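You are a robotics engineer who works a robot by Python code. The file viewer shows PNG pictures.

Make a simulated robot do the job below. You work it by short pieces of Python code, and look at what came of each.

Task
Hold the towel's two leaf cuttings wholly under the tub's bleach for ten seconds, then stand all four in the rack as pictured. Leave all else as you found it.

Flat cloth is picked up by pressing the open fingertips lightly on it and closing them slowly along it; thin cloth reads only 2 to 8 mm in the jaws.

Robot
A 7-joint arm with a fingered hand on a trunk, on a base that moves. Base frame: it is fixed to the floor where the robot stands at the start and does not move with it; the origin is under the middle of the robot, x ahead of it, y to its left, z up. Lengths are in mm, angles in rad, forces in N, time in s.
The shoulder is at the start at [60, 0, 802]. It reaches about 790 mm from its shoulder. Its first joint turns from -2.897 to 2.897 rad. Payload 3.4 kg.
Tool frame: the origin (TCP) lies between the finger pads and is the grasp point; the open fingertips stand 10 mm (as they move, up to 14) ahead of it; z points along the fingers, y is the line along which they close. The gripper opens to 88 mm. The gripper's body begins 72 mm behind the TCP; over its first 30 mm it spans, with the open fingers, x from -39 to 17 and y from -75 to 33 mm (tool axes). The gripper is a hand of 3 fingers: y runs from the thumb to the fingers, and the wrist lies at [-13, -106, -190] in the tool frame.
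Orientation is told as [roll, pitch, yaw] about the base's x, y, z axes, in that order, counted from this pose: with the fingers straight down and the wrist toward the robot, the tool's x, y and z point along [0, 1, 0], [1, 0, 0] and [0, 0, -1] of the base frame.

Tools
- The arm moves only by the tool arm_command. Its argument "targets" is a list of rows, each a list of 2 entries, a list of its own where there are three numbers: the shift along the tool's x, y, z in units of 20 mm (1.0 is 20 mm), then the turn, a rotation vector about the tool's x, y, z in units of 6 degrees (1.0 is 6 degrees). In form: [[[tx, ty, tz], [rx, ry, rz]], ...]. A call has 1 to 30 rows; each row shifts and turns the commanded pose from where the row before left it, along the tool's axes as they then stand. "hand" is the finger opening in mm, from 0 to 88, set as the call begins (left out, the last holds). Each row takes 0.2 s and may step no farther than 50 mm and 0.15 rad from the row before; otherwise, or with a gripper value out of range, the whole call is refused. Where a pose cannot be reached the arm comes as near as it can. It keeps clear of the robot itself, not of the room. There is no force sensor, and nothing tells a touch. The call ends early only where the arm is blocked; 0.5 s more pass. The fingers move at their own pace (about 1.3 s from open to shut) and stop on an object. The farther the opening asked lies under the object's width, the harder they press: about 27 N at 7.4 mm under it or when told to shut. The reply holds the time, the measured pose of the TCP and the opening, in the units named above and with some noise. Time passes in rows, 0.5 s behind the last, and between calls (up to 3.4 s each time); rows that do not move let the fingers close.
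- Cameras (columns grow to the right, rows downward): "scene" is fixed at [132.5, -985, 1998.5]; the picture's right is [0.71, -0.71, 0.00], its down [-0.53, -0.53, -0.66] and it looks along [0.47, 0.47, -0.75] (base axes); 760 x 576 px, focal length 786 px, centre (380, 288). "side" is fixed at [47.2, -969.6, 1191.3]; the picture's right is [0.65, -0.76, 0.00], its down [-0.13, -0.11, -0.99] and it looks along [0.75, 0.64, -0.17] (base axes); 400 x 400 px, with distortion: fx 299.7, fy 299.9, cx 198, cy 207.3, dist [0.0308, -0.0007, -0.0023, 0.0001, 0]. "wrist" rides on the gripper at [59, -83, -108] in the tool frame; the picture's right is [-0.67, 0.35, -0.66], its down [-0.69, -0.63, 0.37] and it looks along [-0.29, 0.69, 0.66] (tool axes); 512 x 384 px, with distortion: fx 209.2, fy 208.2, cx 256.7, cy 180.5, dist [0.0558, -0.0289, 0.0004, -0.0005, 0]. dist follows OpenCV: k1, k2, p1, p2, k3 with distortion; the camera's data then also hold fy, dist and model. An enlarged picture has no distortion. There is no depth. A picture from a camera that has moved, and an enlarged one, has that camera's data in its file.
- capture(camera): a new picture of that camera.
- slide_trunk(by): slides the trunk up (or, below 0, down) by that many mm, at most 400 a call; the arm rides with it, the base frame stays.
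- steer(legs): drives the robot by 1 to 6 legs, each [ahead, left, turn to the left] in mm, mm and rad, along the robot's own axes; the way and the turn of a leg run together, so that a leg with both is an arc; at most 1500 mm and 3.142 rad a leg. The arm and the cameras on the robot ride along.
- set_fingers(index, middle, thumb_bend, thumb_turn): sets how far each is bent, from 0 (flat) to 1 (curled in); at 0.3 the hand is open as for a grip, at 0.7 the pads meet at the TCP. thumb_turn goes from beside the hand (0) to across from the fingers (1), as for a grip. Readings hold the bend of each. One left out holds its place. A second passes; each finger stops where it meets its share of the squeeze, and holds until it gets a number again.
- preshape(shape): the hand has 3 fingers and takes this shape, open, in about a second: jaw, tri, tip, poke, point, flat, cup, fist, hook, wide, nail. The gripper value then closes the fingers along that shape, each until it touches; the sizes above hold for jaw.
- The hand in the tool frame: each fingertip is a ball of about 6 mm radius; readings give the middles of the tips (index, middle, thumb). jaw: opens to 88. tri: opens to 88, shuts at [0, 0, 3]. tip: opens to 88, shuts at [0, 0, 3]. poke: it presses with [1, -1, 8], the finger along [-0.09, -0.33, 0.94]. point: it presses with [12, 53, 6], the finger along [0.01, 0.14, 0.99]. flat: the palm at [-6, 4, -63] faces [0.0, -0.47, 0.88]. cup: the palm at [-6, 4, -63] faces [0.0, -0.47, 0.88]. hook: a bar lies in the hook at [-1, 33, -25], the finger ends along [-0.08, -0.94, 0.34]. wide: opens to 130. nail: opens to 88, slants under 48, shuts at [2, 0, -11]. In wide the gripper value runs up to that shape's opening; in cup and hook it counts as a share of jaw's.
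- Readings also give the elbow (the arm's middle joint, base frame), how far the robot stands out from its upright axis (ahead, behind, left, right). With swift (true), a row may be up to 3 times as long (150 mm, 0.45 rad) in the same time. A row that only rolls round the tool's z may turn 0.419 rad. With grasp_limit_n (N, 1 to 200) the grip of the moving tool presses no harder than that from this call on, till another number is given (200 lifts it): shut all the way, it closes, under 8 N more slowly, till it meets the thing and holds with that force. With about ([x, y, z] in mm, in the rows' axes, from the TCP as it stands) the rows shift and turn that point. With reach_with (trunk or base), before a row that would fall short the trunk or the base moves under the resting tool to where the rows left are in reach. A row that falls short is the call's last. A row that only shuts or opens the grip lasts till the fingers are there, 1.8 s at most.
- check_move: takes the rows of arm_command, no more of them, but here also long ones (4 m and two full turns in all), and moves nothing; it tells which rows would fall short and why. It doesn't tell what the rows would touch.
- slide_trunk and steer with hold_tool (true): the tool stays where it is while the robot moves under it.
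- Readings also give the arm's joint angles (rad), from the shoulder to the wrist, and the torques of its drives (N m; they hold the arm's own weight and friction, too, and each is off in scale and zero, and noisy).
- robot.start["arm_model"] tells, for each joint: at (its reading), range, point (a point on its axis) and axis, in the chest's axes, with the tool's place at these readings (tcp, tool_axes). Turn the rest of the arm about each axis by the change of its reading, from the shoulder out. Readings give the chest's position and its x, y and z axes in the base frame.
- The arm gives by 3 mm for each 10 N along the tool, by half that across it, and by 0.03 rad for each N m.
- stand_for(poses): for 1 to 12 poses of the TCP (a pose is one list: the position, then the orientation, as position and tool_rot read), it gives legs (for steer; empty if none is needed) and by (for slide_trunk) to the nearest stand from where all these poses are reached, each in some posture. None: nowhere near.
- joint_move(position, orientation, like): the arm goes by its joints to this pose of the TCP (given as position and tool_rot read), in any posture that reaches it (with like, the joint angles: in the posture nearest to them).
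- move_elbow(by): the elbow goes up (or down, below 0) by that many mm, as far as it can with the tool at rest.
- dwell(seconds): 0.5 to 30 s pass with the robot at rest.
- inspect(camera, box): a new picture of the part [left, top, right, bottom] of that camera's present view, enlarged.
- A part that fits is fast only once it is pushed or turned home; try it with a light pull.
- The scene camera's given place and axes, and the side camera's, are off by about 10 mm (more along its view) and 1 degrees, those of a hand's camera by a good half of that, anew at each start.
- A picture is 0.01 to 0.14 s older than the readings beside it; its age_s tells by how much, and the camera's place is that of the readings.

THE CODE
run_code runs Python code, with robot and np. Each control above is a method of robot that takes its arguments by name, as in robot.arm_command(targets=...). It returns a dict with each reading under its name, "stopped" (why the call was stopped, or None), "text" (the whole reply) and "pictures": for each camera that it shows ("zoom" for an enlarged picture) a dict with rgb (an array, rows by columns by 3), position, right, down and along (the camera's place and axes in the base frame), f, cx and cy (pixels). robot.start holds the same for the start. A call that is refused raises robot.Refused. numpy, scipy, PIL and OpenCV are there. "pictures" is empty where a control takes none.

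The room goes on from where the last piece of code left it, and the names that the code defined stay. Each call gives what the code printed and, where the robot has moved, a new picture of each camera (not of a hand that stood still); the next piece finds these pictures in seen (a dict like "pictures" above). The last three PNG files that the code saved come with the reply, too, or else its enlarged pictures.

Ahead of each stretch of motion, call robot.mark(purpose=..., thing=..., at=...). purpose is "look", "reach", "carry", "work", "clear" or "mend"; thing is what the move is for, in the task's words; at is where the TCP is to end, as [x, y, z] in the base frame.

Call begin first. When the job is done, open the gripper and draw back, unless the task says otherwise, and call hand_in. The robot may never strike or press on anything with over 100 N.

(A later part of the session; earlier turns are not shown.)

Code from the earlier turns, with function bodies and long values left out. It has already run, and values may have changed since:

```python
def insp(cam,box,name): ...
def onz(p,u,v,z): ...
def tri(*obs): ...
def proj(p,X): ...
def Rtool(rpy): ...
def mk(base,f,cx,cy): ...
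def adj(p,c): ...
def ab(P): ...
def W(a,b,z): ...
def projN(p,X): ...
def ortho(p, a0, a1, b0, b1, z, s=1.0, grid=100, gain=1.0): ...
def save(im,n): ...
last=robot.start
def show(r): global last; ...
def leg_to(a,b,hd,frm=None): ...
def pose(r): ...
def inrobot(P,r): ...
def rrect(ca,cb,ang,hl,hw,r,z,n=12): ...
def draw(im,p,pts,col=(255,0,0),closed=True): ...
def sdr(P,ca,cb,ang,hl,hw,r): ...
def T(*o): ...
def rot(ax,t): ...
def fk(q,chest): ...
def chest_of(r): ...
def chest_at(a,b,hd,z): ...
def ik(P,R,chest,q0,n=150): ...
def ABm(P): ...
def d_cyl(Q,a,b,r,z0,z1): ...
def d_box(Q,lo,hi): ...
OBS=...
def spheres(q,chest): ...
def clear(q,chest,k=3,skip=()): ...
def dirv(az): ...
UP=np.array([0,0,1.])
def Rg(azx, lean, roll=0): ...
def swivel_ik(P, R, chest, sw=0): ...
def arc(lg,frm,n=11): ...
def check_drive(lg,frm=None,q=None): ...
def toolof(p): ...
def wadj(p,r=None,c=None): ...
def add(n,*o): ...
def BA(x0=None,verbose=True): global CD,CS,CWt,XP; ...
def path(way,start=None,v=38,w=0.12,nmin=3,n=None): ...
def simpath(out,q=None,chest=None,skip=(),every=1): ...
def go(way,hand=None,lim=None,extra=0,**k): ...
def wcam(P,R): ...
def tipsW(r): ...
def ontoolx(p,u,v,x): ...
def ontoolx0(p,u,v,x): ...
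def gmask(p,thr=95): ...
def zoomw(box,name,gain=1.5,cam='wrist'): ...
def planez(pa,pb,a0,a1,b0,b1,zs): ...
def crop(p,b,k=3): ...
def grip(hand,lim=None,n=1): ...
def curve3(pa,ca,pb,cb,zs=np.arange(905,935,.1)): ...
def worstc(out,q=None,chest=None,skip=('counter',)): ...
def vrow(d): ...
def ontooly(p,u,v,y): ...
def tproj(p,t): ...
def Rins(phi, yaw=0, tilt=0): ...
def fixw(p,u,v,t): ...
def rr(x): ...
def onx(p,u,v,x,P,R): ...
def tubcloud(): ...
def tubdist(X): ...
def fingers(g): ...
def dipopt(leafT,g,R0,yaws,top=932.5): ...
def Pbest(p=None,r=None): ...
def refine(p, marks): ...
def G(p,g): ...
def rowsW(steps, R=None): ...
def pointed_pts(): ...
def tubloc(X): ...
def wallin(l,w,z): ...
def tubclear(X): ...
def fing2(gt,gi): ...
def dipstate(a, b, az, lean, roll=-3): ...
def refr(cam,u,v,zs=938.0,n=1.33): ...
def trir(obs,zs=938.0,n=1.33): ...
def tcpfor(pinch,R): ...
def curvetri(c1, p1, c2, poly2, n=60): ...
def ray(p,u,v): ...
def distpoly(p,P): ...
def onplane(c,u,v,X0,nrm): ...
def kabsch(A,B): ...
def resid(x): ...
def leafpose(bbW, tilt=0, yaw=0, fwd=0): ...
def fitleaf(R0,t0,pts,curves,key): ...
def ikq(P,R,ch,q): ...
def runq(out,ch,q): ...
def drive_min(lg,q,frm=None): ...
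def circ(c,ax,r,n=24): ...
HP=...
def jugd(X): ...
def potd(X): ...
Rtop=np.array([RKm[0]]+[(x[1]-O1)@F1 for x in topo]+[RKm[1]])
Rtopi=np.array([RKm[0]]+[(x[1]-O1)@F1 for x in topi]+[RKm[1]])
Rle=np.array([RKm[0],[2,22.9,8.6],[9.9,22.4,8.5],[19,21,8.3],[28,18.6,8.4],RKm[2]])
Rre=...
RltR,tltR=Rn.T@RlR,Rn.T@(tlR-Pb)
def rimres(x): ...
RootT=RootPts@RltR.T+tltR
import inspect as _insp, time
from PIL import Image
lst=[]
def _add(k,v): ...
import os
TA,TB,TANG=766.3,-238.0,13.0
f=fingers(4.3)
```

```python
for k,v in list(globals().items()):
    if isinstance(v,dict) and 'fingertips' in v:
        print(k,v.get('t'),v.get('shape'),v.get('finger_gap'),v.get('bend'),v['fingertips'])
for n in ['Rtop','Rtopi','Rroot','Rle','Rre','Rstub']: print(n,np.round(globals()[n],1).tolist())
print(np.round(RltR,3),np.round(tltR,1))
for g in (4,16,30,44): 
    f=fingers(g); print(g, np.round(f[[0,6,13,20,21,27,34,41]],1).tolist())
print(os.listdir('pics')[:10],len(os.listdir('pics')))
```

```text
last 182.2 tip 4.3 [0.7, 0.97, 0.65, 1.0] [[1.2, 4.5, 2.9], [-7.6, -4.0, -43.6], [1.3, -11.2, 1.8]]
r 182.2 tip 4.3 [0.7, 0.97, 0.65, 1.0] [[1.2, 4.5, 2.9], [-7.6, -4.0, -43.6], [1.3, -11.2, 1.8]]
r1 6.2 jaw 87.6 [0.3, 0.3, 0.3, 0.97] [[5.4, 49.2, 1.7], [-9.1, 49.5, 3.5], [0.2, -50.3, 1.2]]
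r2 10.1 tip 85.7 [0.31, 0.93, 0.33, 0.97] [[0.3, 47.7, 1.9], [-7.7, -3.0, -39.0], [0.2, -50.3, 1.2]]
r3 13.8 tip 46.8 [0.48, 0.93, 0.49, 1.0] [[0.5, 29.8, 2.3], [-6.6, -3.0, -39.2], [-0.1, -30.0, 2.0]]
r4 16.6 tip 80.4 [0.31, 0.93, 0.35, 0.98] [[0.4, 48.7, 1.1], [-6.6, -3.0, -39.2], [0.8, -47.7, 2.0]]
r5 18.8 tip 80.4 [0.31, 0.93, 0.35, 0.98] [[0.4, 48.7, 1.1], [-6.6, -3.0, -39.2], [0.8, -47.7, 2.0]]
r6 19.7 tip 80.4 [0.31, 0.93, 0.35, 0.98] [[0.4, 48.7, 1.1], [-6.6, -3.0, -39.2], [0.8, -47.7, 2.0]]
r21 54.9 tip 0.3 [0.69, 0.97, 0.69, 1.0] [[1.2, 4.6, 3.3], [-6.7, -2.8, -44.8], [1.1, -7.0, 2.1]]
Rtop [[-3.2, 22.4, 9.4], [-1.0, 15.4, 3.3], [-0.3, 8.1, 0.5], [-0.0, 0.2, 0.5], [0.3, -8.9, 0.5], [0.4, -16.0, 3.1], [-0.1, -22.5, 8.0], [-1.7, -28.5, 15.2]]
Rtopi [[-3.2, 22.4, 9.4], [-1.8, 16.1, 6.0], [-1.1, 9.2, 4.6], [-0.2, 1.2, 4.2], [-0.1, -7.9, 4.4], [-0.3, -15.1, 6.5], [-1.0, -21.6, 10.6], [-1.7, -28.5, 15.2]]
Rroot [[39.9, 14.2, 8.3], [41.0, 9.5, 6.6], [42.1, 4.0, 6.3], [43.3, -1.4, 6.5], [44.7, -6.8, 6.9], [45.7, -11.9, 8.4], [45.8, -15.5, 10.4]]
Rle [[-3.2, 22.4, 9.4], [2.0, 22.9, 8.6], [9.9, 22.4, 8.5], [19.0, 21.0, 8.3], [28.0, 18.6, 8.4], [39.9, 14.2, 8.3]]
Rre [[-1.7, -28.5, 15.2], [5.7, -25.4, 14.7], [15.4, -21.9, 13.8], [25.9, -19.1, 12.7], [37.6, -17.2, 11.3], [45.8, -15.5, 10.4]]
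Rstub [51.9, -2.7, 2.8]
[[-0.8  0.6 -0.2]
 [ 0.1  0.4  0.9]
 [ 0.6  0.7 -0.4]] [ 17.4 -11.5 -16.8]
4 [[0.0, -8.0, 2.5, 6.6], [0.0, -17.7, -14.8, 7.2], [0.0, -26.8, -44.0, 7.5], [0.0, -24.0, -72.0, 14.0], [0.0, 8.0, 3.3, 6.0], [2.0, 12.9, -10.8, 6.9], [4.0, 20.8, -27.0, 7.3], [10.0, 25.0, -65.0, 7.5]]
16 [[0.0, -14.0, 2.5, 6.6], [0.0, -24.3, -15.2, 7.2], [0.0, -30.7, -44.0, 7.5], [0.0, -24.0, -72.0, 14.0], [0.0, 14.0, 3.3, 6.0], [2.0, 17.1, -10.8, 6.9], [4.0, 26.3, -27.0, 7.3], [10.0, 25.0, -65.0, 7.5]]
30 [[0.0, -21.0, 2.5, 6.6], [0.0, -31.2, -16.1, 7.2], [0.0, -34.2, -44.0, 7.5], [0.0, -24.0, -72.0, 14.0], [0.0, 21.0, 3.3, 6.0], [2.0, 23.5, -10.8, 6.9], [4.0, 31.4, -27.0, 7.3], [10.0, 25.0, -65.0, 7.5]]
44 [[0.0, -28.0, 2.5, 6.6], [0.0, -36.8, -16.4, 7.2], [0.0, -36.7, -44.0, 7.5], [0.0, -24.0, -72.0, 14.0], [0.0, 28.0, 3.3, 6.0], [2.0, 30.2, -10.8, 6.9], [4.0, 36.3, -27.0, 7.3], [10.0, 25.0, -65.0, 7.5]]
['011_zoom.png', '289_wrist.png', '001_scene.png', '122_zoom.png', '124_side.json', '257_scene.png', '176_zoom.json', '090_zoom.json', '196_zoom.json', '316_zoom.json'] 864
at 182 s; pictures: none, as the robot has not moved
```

```python
from scipy.spatial import cKDTree
from scipy.interpolate import interp1d
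def _res(c,n):
    c=np.array(c,float); d=np.r_[0,np.cumsum(np.linalg.norm(np.diff(c,axis=0),axis=1))]
    return interp1d(d/d[-1],c,axis=0,kind='quadratic' if len(c)>2 else 'linear')(np.linspace(0,1,n))
def coons(top,root,le,ri,nu,nv):
    t=_res(top,nv); b=_res(root,nv); l=_res(le,nu); r_=_res(ri,nu)
    u=np.linspace(0,1,nu)[:,None,None]; v=np.linspace(0,1,nv)[None,:,None]
    return (1-u)*t[None]+u*b[None]+(1-v)*l[:,None]+v*r_[:,None]-((1-u)*(1-v)*t[0]+(1-u)*v*t[-1]+u*(1-v)*b[0]+u*v*b[-1])
class Leaf:
    def __init__(s,top,root,le,ri,th=4.0,rho=0.88):
        s.D=coons(top,root,le,ri,110,110).reshape(-1,3)
        g=coons(top,root,le,ri,11,11)
        s.V=g.reshape(-1,3)
        vv=np.linspace(-1,1,11); tv=np.tile(th*(1-0.55*vv**2),11)
        s.tv=tv
        vv=np.linspace(-1,1,110); s.tD=np.tile(th*(1-0.55*vv**2),110)
        du=np.gradient(g,axis=0); dv=np.gradient(g,axis=1); A=np.linalg.norm(np.cross(du,dv),axis=2)
        wgt=np.ones(11); wgt[[0,-1]]=.5; A=(A*wgt[:,None]*wgt[None]).ravel()
        s.vol=A*tv; s.m=rho*s.vol.sum()*1e-6
        s.c=(s.V*s.vol[:,None]).sum(0)/s.vol.sum()
        q=(s.V-s.c)*1e-3; mm=rho*s.vol*1e-6
        s.I=(mm*(q**2).sum(1)).sum()*np.eye(3)-(q*mm[:,None]).T@q
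        s.tree=cKDTree(s.D)
mid=(np.array(Rtop)+np.array(Rtopi))/2
rootc=np.array([[39.9,14.2,8.3],[43.5,9,5.5],[48,3,3.6],[51,-2.7,3.0],[49,-8,4.2],[46.8,-12,7],[45.8,-15.5,10.4]])
LR=Leaf(mid,rootc,Rle,Rre)
print(LR.m*1e3,LR.c)
def fsim(gt,gi):
    f=fing2(gt,gi)[:42]
    a=np.r_[f[:7],_res(f[7:14,:],10),f[14:21],f[21:28],f[28:35],_res(f[35:42],9)]
    midf=np.c_[np.linspace([-8.4,23,-29],[-7,-3,-40 if gi>8 else -44],7),np.linspace(7.5,6,7)]
    nail=fing2(gt,gi)[-1:]
    return np.r_[a,midf,nail]
def cr(a,b): return np.stack([a[...,1]*b[...,2]-a[...,2]*b[...,1],a[...,2]*b[...,0]-a[...,0]*b[...,2],a[...,0]*b[...,1]-a[...,1]*b[...,0]],-1)
# simulation in tub frame (l left, w toward robot, z up), mm
def simleaf(L,R0,t0,traj,Tend,mu=0.8,muw=0.5,drag=6.0,dt=4e-4,zs=938.3,rec=0.2,Fmax=3.0):
    R=R0.copy(); x=R0@L.c+t0; v=np.zeros(3); om=np.zeros(3); Ii=np.linalg.inv(L.I)
    Vc=L.V-L.c; nV=len(Vc); sw=np.zeros((nV,3)); sf=None; log=[]; k=0.8; kw=0.25; Cprev=None; tubF=0
    n=int(Tend/dt); st={'t':0}
    for i in range(n):
        t=i*dt
        if i%10==0:
            C1,rad=traj(t+10*dt,st)
            if Cprev is None: C0=traj(t,st)[0]; sf=np.zeros((len(C0),3))
            else: C0=Cprev
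            Cprev=C1; Cv=(C1-C0)/(10*dt)
        C=C0+Cv*((i%10)*dt)
        rV=Vc@R.T; X=x+rV; vV=v+cr(om[None],rV)
        sub=np.clip((zs-X[:,2])/L.tv+.5,0,1)*L.vol*1e-6
        Fv=-drag*sub[:,None]*vV*1e-3; Fv[:,2]+=sub*9.81
        sl=np.clip((X[:,2]-912.5)/33.5,0,1)*7.5
        d=np.stack([X[:,2]-912.5,(46+sl-X[:,0])*.976,(46+sl+X[:,0])*.976,(26+sl-X[:,1])*.976,(26+sl+X[:,1])*.976],1)
        Nn=np.array([[0,0,1],[-.976,0,.218],[.976,0,.218],[0,-.976,.218],[0,.976,.218]])
        j=d.argmin(1); pen=L.tv/2-d[np.arange(nV),j]; nn=Nn[j]
        up_=946-X[:,2]+L.tv/2; ontop=(j>0)&(up_<pen); pen=np.where(ontop,up_,pen); nn=np.where(ontop[:,None],Nn[0],nn)
        a=pen>0; sw[~a]=0
        if a.any():
            na=nn[a]; va=vV[a]; vn=(va*na).sum(1); fn=np.maximum(kw*pen[a]-1.5e-4*vn,0)
            s_=sw[a]+(va-vn[:,None]*na)*dt; s_-=(s_*na).sum(1)[:,None]*na
            mg=np.linalg.norm(s_,axis=1)*kw+1e-12; s_*=np.minimum(1,muw*fn/mg)[:,None]; sw[a]=s_
            fw=fn[:,None]*na-kw*s_; Fv[a]+=fw; tubF=max(tubF,np.linalg.norm(fw.sum(0)[:2]))
        F=Fv.sum(0); F[2]-=L.m*9.81; M=cr(rV,Fv).sum(0)*1e-3
        Cl=(C-x)@R+L.c; dd,ix=L.tree.query(Cl,distance_upper_bound=17)
        ok=np.isfinite(dd); ix=np.where(ok,ix,0); pen=np.where(ok,rad+L.tD[ix]/2-np.where(ok,dd,0),-1); a=pen>0; sf[~a]=0
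        st['F']=np.zeros(len(C))
        if a.any():
            rp=(L.D[ix[a]]-L.c)@R.T; na=(x+rp-C[a]); na/=np.linalg.norm(na,axis=1)[:,None]
            rp=rp-na*(L.tD[ix[a]]/2)[:,None]
            va=v+cr(om[None],rp)-Cv[a]; vn=(va*na).sum(1); fn=np.maximum(k*pen[a]-6e-4*vn,0)
            s_=sf[a]+(va-vn[:,None]*na)*dt; s_-=(s_*na).sum(1)[:,None]*na
            mg=np.linalg.norm(s_,axis=1)*k+1e-12; s_*=np.minimum(1,mu*fn/mg)[:,None]; sf[a]=s_
            ff=fn[:,None]*na-k*s_; F+=ff.sum(0); M+=cr(rp,ff).sum(0)*1e-3; st['F'][a]=fn
            # spin friction of soft pads
            wn=(na@om); M-=(na*(np.tanh(wn/3)*fn*mu*0.0012)[:,None]).sum(0)
        v=v+F/L.m*1e3*dt
        Ml=R.T@M; ol=R.T@om; om=om+R@(Ii@(Ml-np.cross(ol,L.I@ol)))*dt; om*=1-0.5*dt
        x=x+v*dt; th=om*dt; K=np.array([[0,-th[2],th[1]],[th[2],0,-th[0]],[-th[1],th[0],0]]); R=(np.eye(3)+K+K@K/2)@R
        if i%200==0: u_,_,vt=np.linalg.svd(R); R=u_@vt
        if i%int(rec/dt)==0 or i==n-1: log.append((t,R.copy(),x-R@L.c,C.copy(),rad,st['F'].copy()))
    return log,tubF
def tubframe():
    o=W(TA,TB,0); Rt=np.c_[dirv(90+TANG),dirv(180+TANG),UP]; return o,Rt
o_,Rt_=tubframe(); print(np.linalg.det(Rt_),(W(776.3,-238,930)-o_)@Rt_)
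def mktraj(keys,gaps,lag=0.15,gspeed=60,Fmax=3.0):
    # keys: [(t,(l,w,z),(azx,lean,roll))], gaps: [(t,gap)]
    kt=np.array([k[0] for k in keys]); KP=np.array([list(k[1])+list(k[2]) for k in keys],float)
    o,Rt=tubframe()
    def f(t,st):
        p=np.array([np.interp(t,kt,KP[:,j]) for j in range(6)])
        R=Rt.T@Rg(p[3],p[4],p[5])
        if 'g' not in st: st['g']=np.array(gaps[0][1],float)*np.ones(2); st['tt']=t
        tgt=[g for tt,g in gaps if tt<=t][-1]*np.ones(2); dtt=t-st['tt']; st['tt']=t
        Fq=st.get('F'); fs=[0,0] if Fq is None else [Fq[:24].sum()+Fq[-1],Fq[24:47].sum()]
        for j in range(2):
            dg=np.clip(tgt[j]-st['g'][j],-gspeed*dtt,gspeed*dtt)
            if dg<0: dg*=np.clip(1-fs[j]/Fmax,-1,1)
            st['g'][j]+=dg
        S=fsim(*st['g']); st['R']=R; st['P']=p[:3]
        return p[:3]+S[:,:3]@R.T,S[:,3]
    return f
def drawsim(log,L,name,ax=(1,2),cols=6,s=3.2):
    import cv2
    ims=[]
    for t,R,tt,C,rad,F in log:
        im=np.full((int(100*s),int(130*s),3),255,np.uint8)
        px=lambda X:(int((65-X[ax[0]])*s),int((1005-X[2])*s) if ax[1]==2 else int((50+X[ax[1]])*s))
        h0,h1=(26,33.5) if ax[0]==1 else (46,53.5)
        def pt(h,z): X=np.zeros(3); X[ax[0]]=h; X[2]=z; return px(X)
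        if ax[1]==2:
            cv2.polylines(im,[np.array([pt(h1,946),pt(h0,912.5),pt(-h0,912.5),pt(-h1,946)])],False,(0,0,0),1); cv2.line(im,pt(h1,938.3),pt(-h1,938.3),(100,160,255),1)
        for c,r_,f_ in zip(C,rad,F): cv2.circle(im,px(c),int(r_*s),(255,0,0) if f_>0 else (170,170,170),1)
        X=(L.V@R.T+tt).reshape(11,11,3)
        for ii in range(0,11,2): cv2.polylines(im,[np.array([px(p) for p in X[ii]])],False,(0,140,0) if ii else (200,140,0),1)
        for jj in (0,5,10): cv2.polylines(im,[np.array([px(p) for p in X[:,jj]])],False,(0,140,0),2 if jj==5 else 1)
        cv2.putText(im,'%.1f'%t,(4,16),0,.5,(0,0,0),1); ims.append(im)
    while len(ims)%cols: ims.append(ims[0]*0+255)
    Image.fromarray(np.vstack([np.hstack(ims[i:i+cols]) for i in range(0,len(ims),cols)])).save(name)
t0_=time.time()
P0=np.array([-10,-9,931.]); ang=(103,-29,-12)
R=Rt_.T@Rg(*ang)
print('leaf low',(P0+RootT@R.T)[:,2].min(),'leaf clr',tubclear(o_+(P0+RootT@R.T)@Rt_.T).min())
for g in (4,14,20):
    f=fingers(g); print(g,(tubclear(o_+(P0+f[:,:3]@R.T)@Rt_.T)-f[:,3]).min())
tr=mktraj([(0,P0,ang),(0.4,P0,ang),(1.4,P0+[0,24,28],ang),(1.8,P0+[0,30,50],ang)],[(0,np.array([10.4,-3])),(0.05,16)])
log,tf=simleaf(LR,R@RltR,P0+R@tltR,tr,2.8,rec=0.25)
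print(time.time()-t0_,tf,np.round(log[-1][1],2),np.round(log[-1][1]@LR.c+log[-1][2],1))
drawsim(log,LR,'a1.png',cols=4)
```

```text
6.112786562800628 [21.1 -1.4  4.7]
1.0000000000000002 [ -2.2  -9.7 930. ]
leaf low 920.0713465845499 leaf clr 10.285986489200234
4 4.695767156912298
14 1.349643541510508
20 -1.1210514058368117
13.320045948028564 0.2376823906566552 [[-1.   0.2  0. ]
 [-0.2 -1.   0.1]
 [ 0.1  0.1  1. ]] [ -4.1  -8.1 935. ]
at 182 s; pictures: a1.png
```

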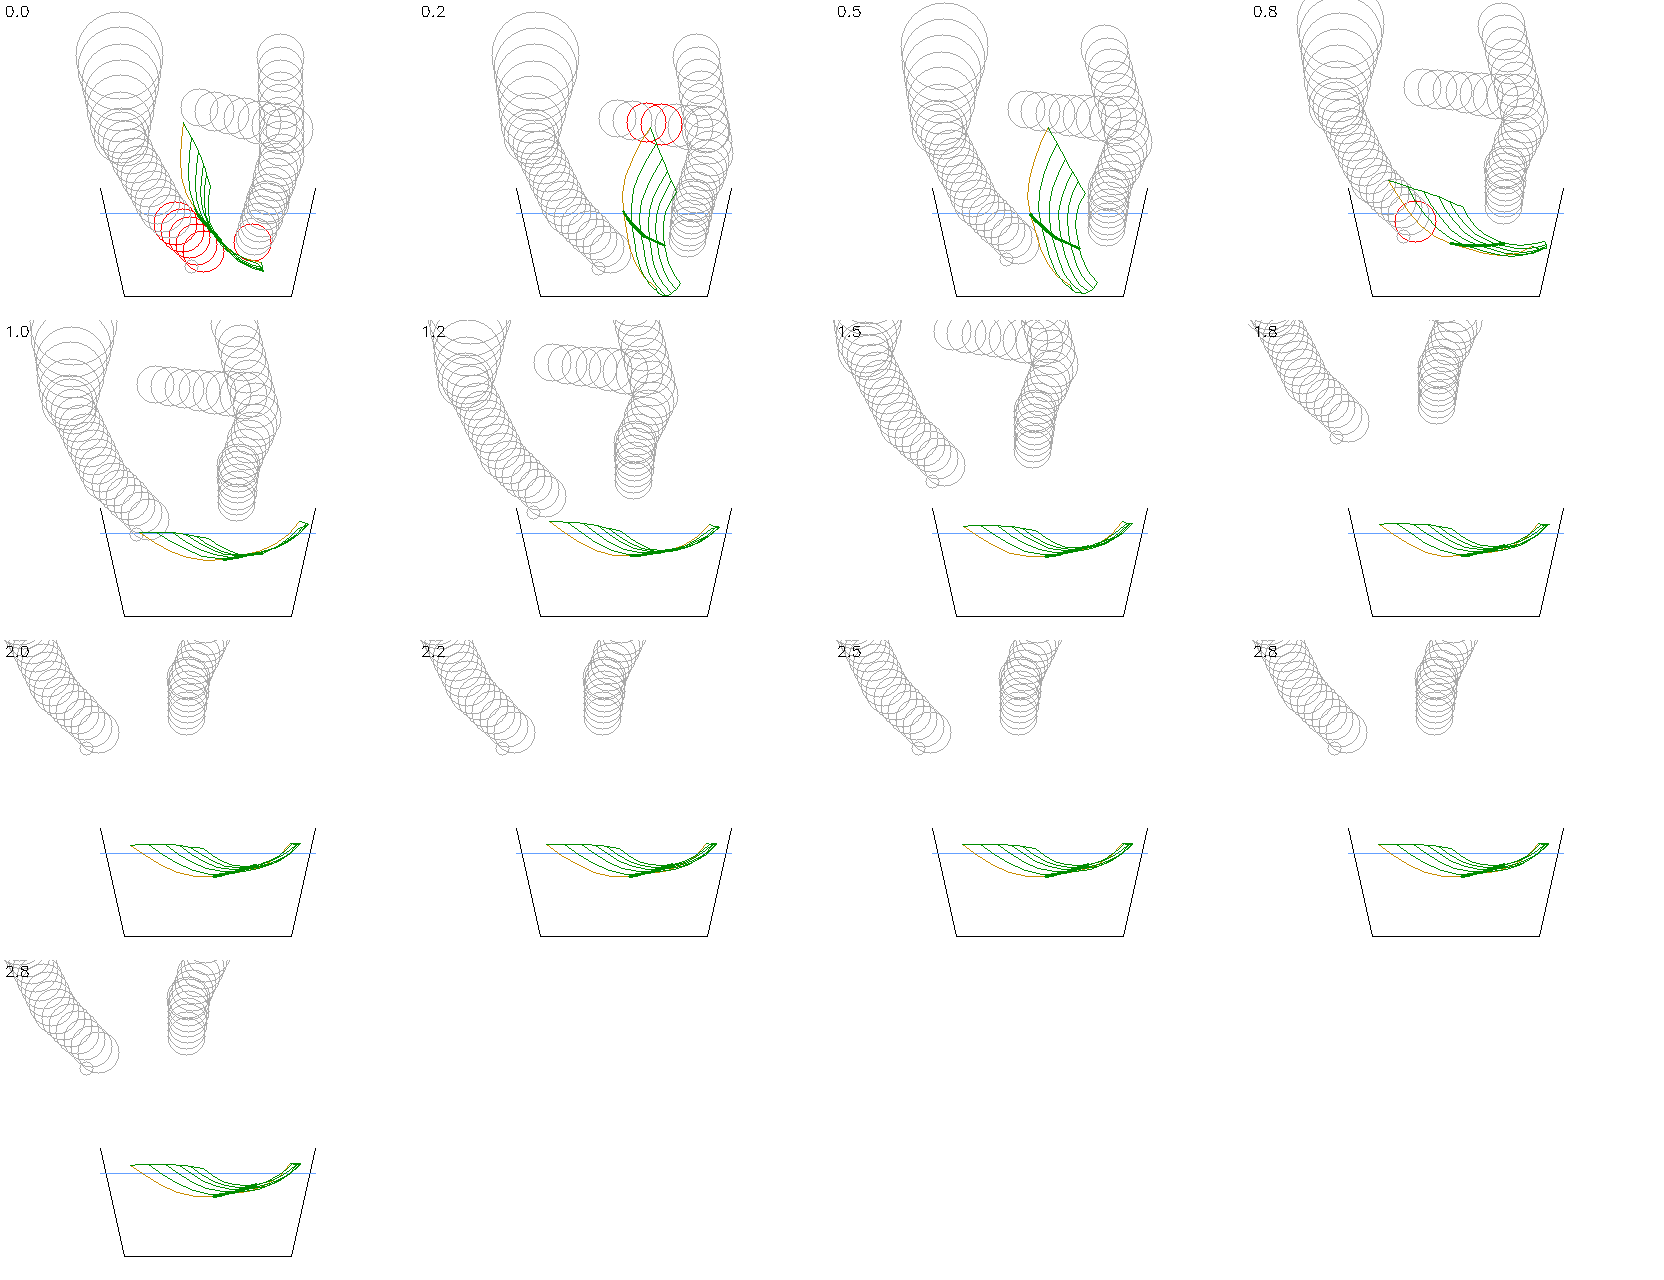

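```python
def trclear(tr,Tend):
    st={}; m=99
    for t in np.arange(0,Tend,0.02):
        C,rad=tr(t,st); m=min(m,(tubclear(o_+C@Rt_.T)-rad).min())
    return m
for ang,P0 in (((103,-29,-20),np.array([-10,-7,932.])),):
    R=Rt_.T@Rg(*ang)
    print('leaf low',(P0+RootT@R.T)[:,2].min())
    for mu in (0.5,1.2):
        tr=mktraj([(0,P0,ang),(0.4,P0,ang),(1.2,P0+[0,13,22],ang),(1.6,P0+[0,20,45],ang)],[(0,np.array([12,0])),(0.02,16)])
        print('clr',trclear(tr,1.8))
        log,tf=simleaf(LR,R@RltR,P0+R@(tltR+[0,3.5,1]),tr,2.0,rec=0.18,mu=mu)
        print(mu,tf,np.round(log[-1][1],2).tolist(),np.round(log[-1][1]@LR.c+log[-1][2],1))
        drawsim(log,LR,'a%d.png'%(1 if mu<1 else 2),cols=4)
```

```text
leaf low 922.3113168085561
clr -1.961279259646873
0.5 0.12742107808732495 [[-0.98, 0.17, 0.02], [-0.17, -0.98, 0.13], [0.04, 0.13, 0.99]] [ -3.9  -8.4 935. ]
clr -1.961279259646873
1.2 0.10539428094119607 [[-0.95, 0.31, -0.03], [-0.31, -0.94, 0.13], [0.01, 0.13, 0.99]] [ -4.  -6. 935.]
at 182 s; pictures: a1.png, a2.png
```

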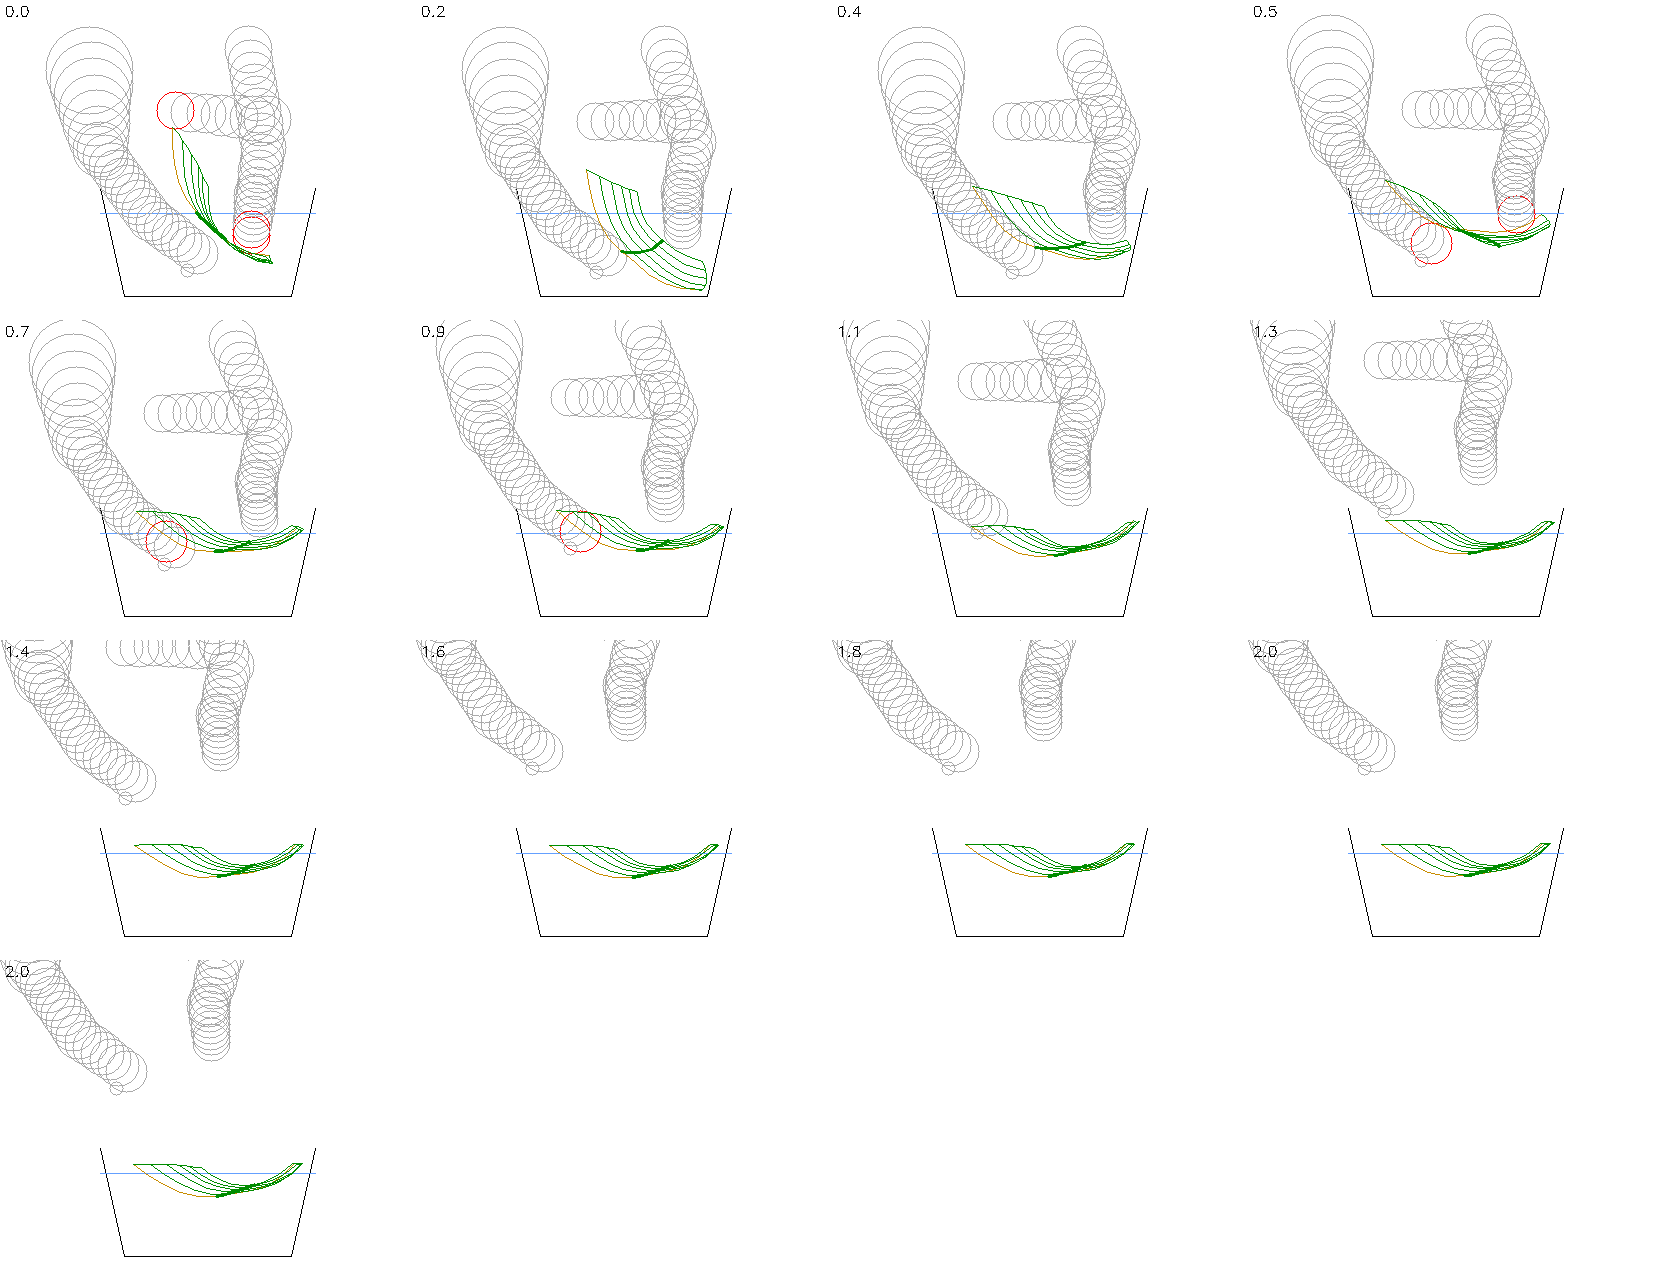

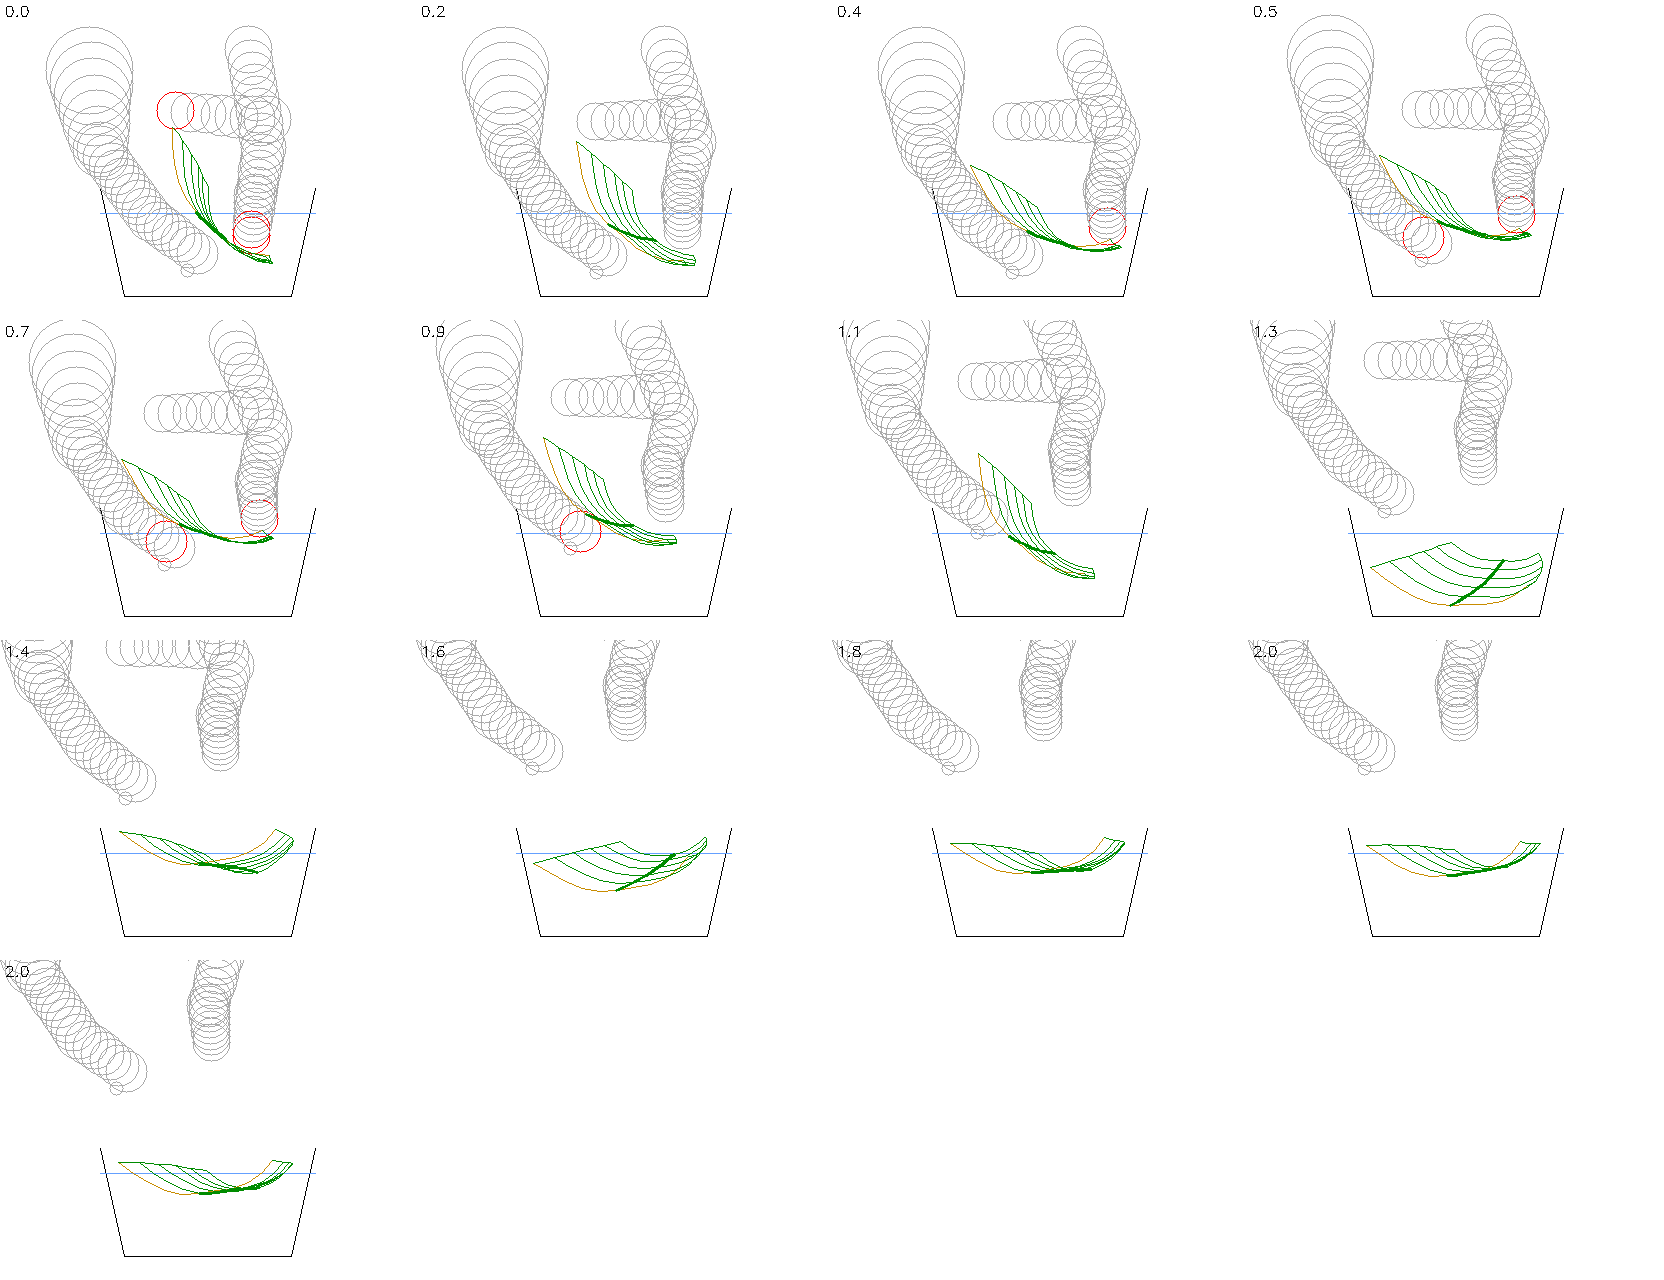

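```python
def TW(l,w,z): return o_+Rt_@np.array([l,w,z],float)
for ang,P0 in (((103,-29,-15),np.array([-8,-8,935.])),((103,-29,-14),np.array([-8,-7,936.])),((103,-29,-16),np.array([-8,-8.5,936.]))):
    tr=mktraj([(0,P0,ang),(0.4,P0,ang),(1.2,P0+[-12,12,20],ang),(1.6,P0+[-14,18,42],ang)],[(0,np.array([10,-3])),(0.02,15)])
    R=Rt_.T@Rg(*ang)
    print(ang,P0,'clr',round(trclear(tr,0.02),1),round(trclear(tr,0.4),1),round(trclear(tr,1.8),1),'leaf',tubclear(o_+(P0+RootT@R.T)@Rt_.T).min().round(1))
ang=(103,-29,-16);P0=np.array([-8,-8.5,936.])
way=[(TW(-8,2,990),Rg(*ang)),(TW(*P0),Rg(*ang))]
rows,out=path(way,v=24); print(len(rows)); print(worstc(out))
way2=way+[(TW(-20,4,956),Rg(*ang)),(TW(-20,8,978),Rg(*ang)),(TW(-5,0,975),Rg(13,0,0)),(TW(-5,0,928),Rg(13,0,0)),(TW(-5,0,950),Rg(13,0,0)),(TW(0,0,935),Rg(13,0,-30))]
rows2,out2=path(way2); print(len(rows2)); print(worstc(out2))
print(OBS)
```

```text
(103, -29, -15) [ -8.  -8. 935.] clr 5.8 3.2 3.2 leaf 11.7
(103, -29, -14) [ -8.  -7. 936.] clr 6.0 3.9 3.6 leaf 13.0
(103, -29, -16) [ -8.   -8.5 936. ] clr 6.2 3.0 3.0 leaf 11.3
8
((-3, 'tub', 22), np.float64(0.1), array([ 1. ,  0.6,  1.1,  2.2,  0.7, -0.8, -1.6]))
27
((-12, 'tub', 22), np.float64(0.1), array([ 0.2,  0.9,  0.8,  1.6,  1.5, -1.8, -0.7]))
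{'pot': <function <lambda> at 0x7fb79dd73420>, 'leaves': <function <lambda> at 0x7fb79da3c680>, 'cup': <function <lambda> at 0x7fb79dd73560>, 'cuptub': <function <lambda> at 0x7fb79dd73600>, 'blackpot': <function <lambda> at 0x7fb79dd736a0>, 'roll': <function <lambda> at 0x7fb79dd73740>, 'bowl': <function <lambda> at 0x7fb79dd737e0>, 'jug': <function <lambda> at 0x7fb79dd73880>, 'glove': <function <lambda> at 0x7fb79dd73920>, 'soil': <function <lambda> at 0x7fb79dd739c0>, 'fanbase': <function <lambda> at 0x7fb79dd73a60>, 'fan': <function <lambda> at 0x7fb79dd73b00>, 'sill': <function <lambda> at 0x7fb79dd73ba0>, 'wall': <function <lambda> at 0x7fb79dd73c40>, 'lwall': <function <lambda> at 0x7fb79dd73ce0>, 'spray': <function <lambda> at 0x7fb79dd73d80>, 'counter': <function <lambda> at 0x7fb79dd73e20>, 'tub': <function <lambda> at 0x7fb79dd73ec0>, 'rack': <function <lambda> at 0x7fb79dd73f60>, 'scoop': <function <lambda> at 0x7fb79dd64040>}
at 182 s; pictures: none, as the robot has not moved
```

```python
print(worstc(out,skip=('counter','tub')))
print(worstc(out2,skip=('counter','tub')))
print(worstc(out2[:-4],skip=('counter','tub')))
ch=chest_of(last)
res=runq(out2,ch,np.array(last['joint angles']))
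print(type(res), len(res))
print(res[-1] if not isinstance(res,tuple) else [np.round(x,2) if not isinstance(x,list) else x[-1] for x in res])
print(robot.check_move(targets=rows2)['text'])
```

```text
((16, 'scoop', 19), np.float64(0.1), array([ 1. ,  0.6,  1.1,  2.2,  0.7, -0.8, -1.6]))
((4, 'roll', 13), np.float64(0.1), array([ 0.2,  0.9,  0.8,  1.6,  1.5, -1.8, -0.7]))
((20, 'scoop', 19), np.float64(0.1), array([ 0.5,  0.8,  1. ,  1.6,  1.7, -1.6, -0.9]))
<class 'numpy.ndarray'> 7
-0.7365814628086604
every row is in reach
fingertips at the last pose, as now bent (base frame): [[806.0, 2.0, 935.0], [784.0, 24.0, 972.0], [799.0, 14.0, 928.0]]
at 182 s; pictures: scene, wrist, side
```

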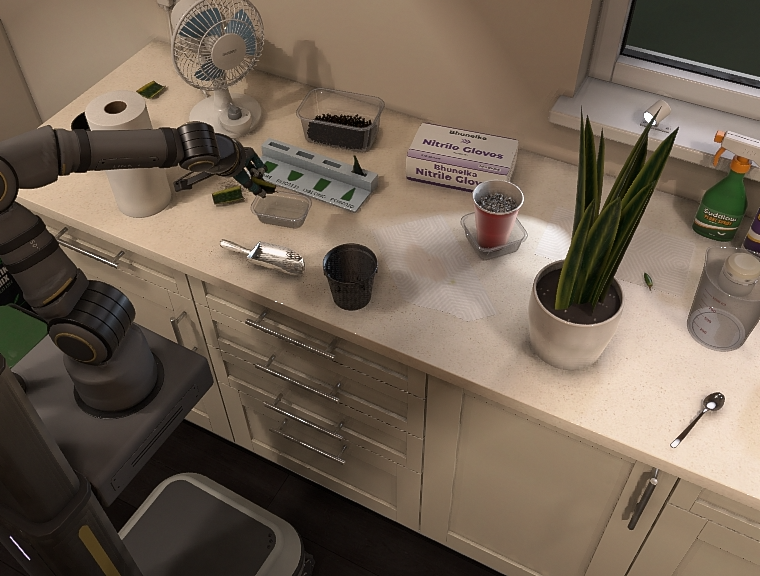

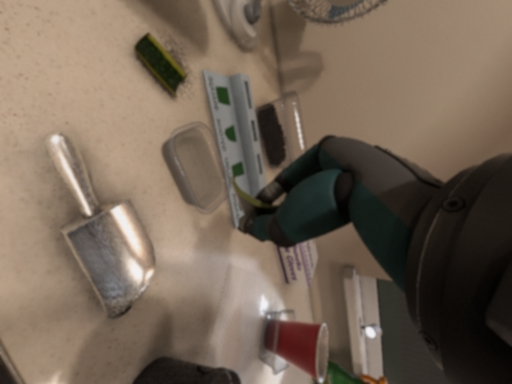

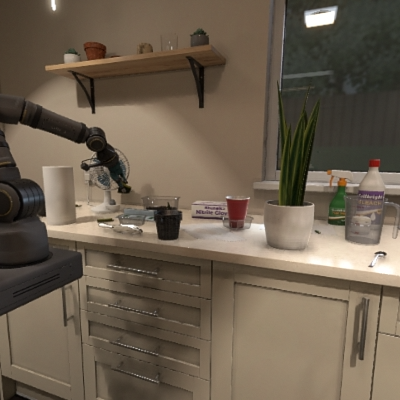

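```python
ang=(103,-29,-15);P0=np.array([-8,-7.5,936.])
robot.mark(purpose='carry',thing='rooted cutting into the bleach tub',at=[float(x) for x in TW(*P0)])
way=[(TW(-8,4,988),Rg(*ang)),(TW(-8,-5,952),Rg(*ang)),(TW(*P0),Rg(*ang))]
r=go(way,v=22)
P,R=pose(r); print(tubloc(P))
z1=zoomw([255,180,315,232],'z1.png',1.5,cam='scene'); z2=zoomw([150,100,330,280],'z2.png',1.5)
```

```text
{'t': 184.6, 'stopped': None, 'position': [812.1, 4.7, 935.3], 'tool_rot': [-0.508, -0.256, 0.536], 'finger_gap': 4.5, 'joint angles': [2.363, -0.401, 2.391, 2.225, 0.258, -0.361, -0.447], 'robot x, y, heading': [289.1, -132.2, 0.281], 'stands out': [562.0, 279.0, 276.0, 275.0], 'trunk travel left (down, up)': [-545.0, 45.0]} ab [ 775.1 -242.4  935.3] elbow [ 403.6 -140.4 1298.6]
miss [-0.3  1.7 -0.7] [-0.3  0.2 -0. ] tips [[1.5, 4.0, 2.9], [-7.6, -4.0, -43.6], [0.8, -10.5, 2.2]] [0.7, 0.97, 0.65, 1.0]
[[ -6.3  -7.6 935.3]]
at 185 s; pictures: scene, wrist, side, z1.png, z2.png
```

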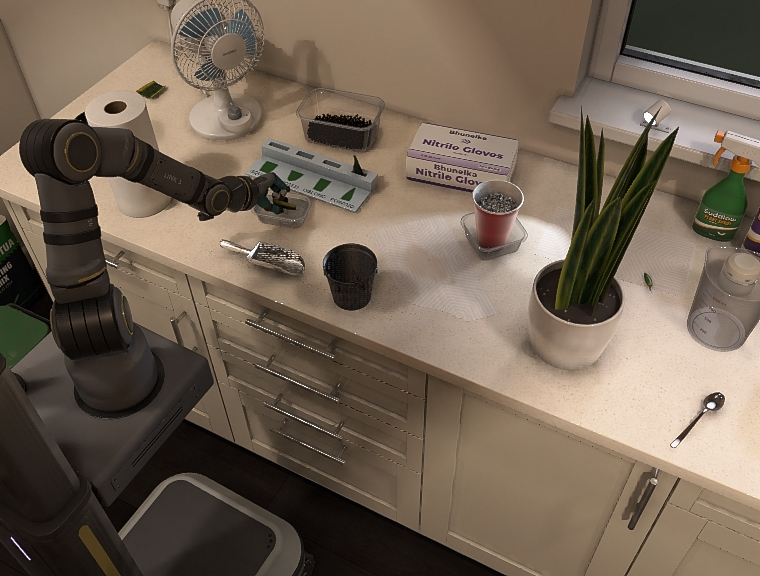

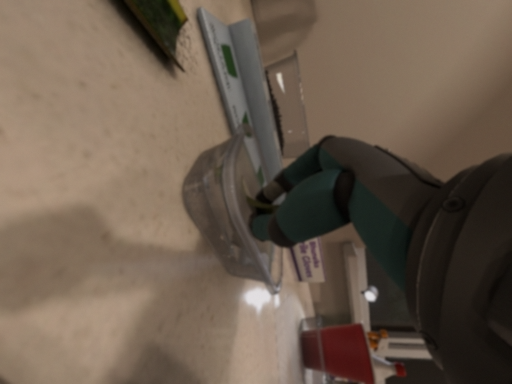

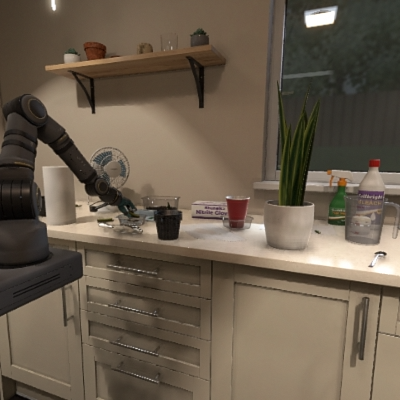

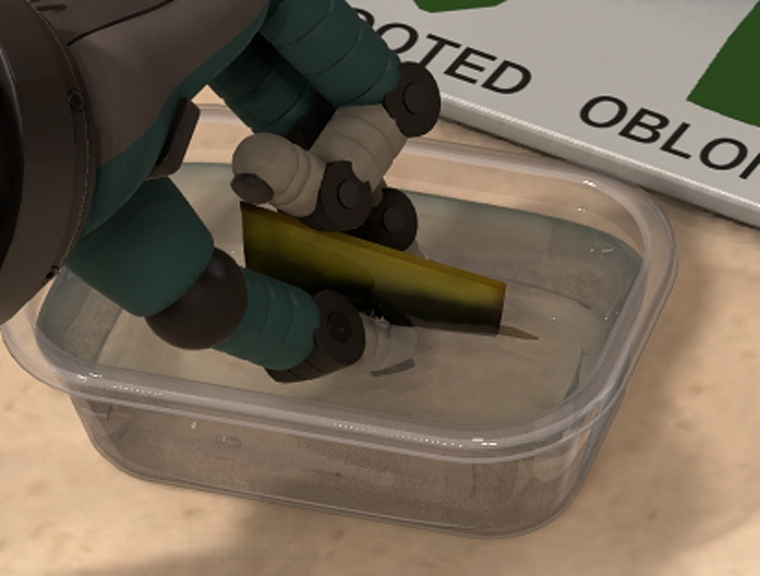

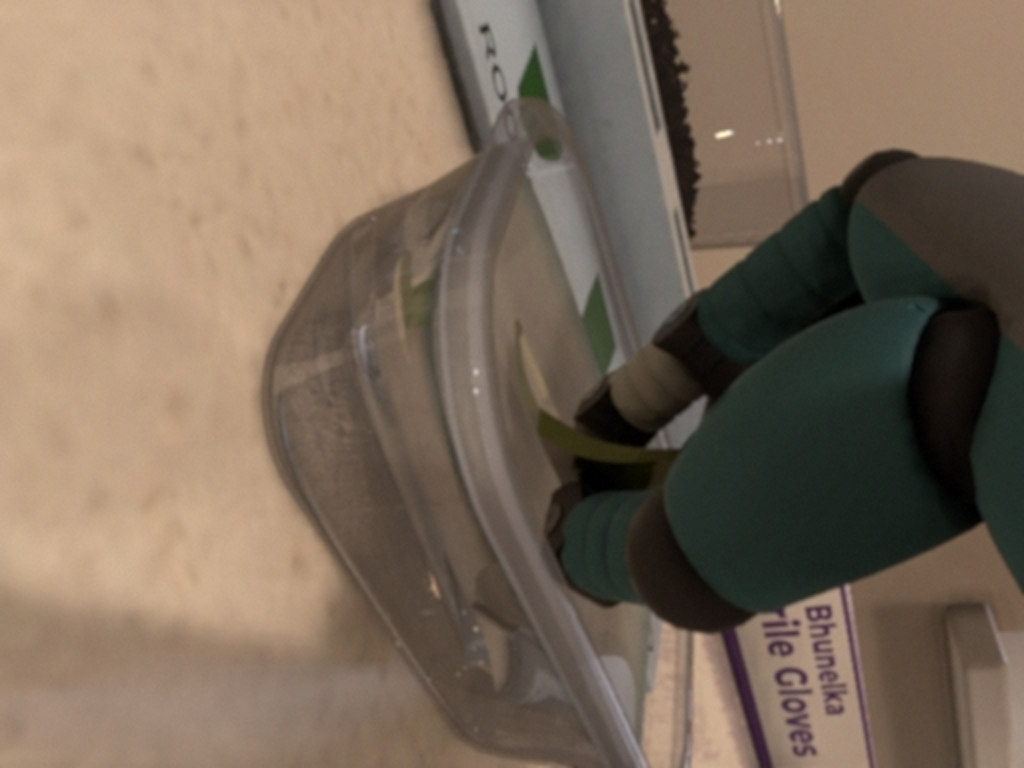

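```python
P,R=pose(last); Pc=tubloc(P)[0]
R1=Rg(*ang)
w1=[(TW(*(Pc+[-2,1,1])),R1)]
rowsA,outA=path(w1,n=[1]) if False else (None,None)
way=[(TW(*(Pc+[-3,2,2])),R1),(TW(*(Pc+[-13,13,21])),R1),(TW(*(Pc+[-13,15,38])),Rg(95,-26,-13))]
rowsA,outA=path(way,v=7)
way2=[(TW(-4,0,975),Rg(13,0,0))]
rowsB,outB=path(way2,start=outA[-1],v=30,w=0.135)
print(len(rowsA),len(rowsB)); print(worstc(outA+outB,skip=('counter','tub')))
print([np.round(tubloc(p)[0],0).tolist() for p,_ in outA])
print(robot.check_move(targets=rowsA+rowsB)['text'])
```

```text
8 12
((19, 'scoop', 19), np.float64(0.1), array([ 2.1, -1.4,  1.5,  1.6,  0.9,  1.2,  0.8]))
[[-9.0, -6.0, 937.0], [-12.0, -3.0, 940.0], [-16.0, 1.0, 946.0], [-19.0, 4.0, 952.0], [-19.0, 6.0, 959.0], [-19.0, 7.0, 966.0], [-19.0, 7.0, 971.0], [-19.0, 7.0, 973.0]]
every row is in reach
fingertips at the last pose, as now bent (base frame): [[809.0, -1.0, 973.0], [797.0, 0.0, 1020.0], [801.0, 10.0, 974.0]]
at 185 s; pictures: scene, wrist, side
```

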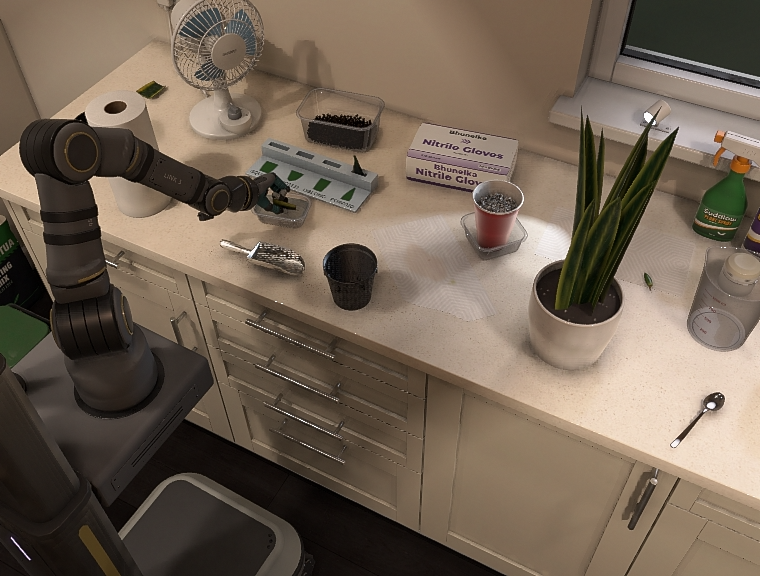

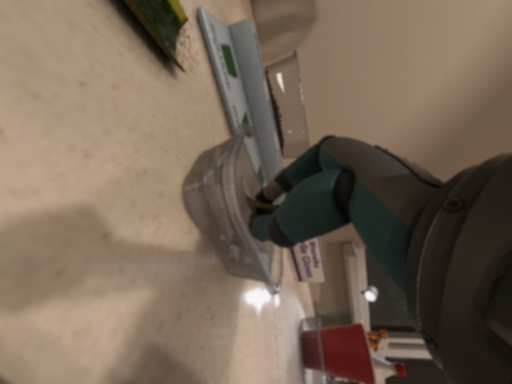

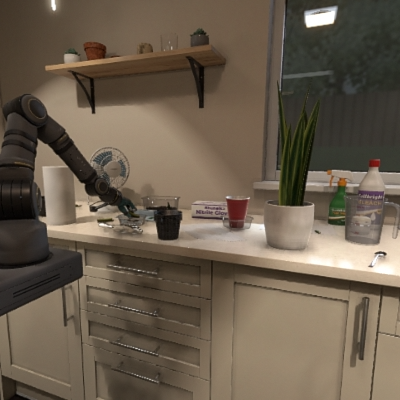

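```python
robot.mark(purpose='work',thing='lay the rooted cutting flat in the bleach',at=[float(x) for x in outA[-1][0]])
r=robot.arm_command(targets=rowsA,hand=15); show(r)
z1=zoomw([255,180,315,232],'z1.png',1.5,cam='scene'); z2=zoomw([150,100,330,280],'z2.png',1.5)
```

```text
{'t': 186.8, 'stopped': None, 'position': [807.4, -15.5, 974.1], 'tool_rot': [-0.456, -0.232, 0.398], 'finger_gap': 15.3, 'joint angles': [2.016, -0.382, 1.986, 2.208, 0.365, -0.143, -0.44], 'robot x, y, heading': [289.1, -132.2, 0.281], 'stands out': [557.0, 279.0, 276.0, 275.0], 'trunk travel left (down, up)': [-545.0, 45.0]} ab [ 764.5 -260.2  974.1] elbow [ 373.2 -130.5 1305.9]
at 187 s; pictures: scene, wrist, side, z1.png, z2.png
```

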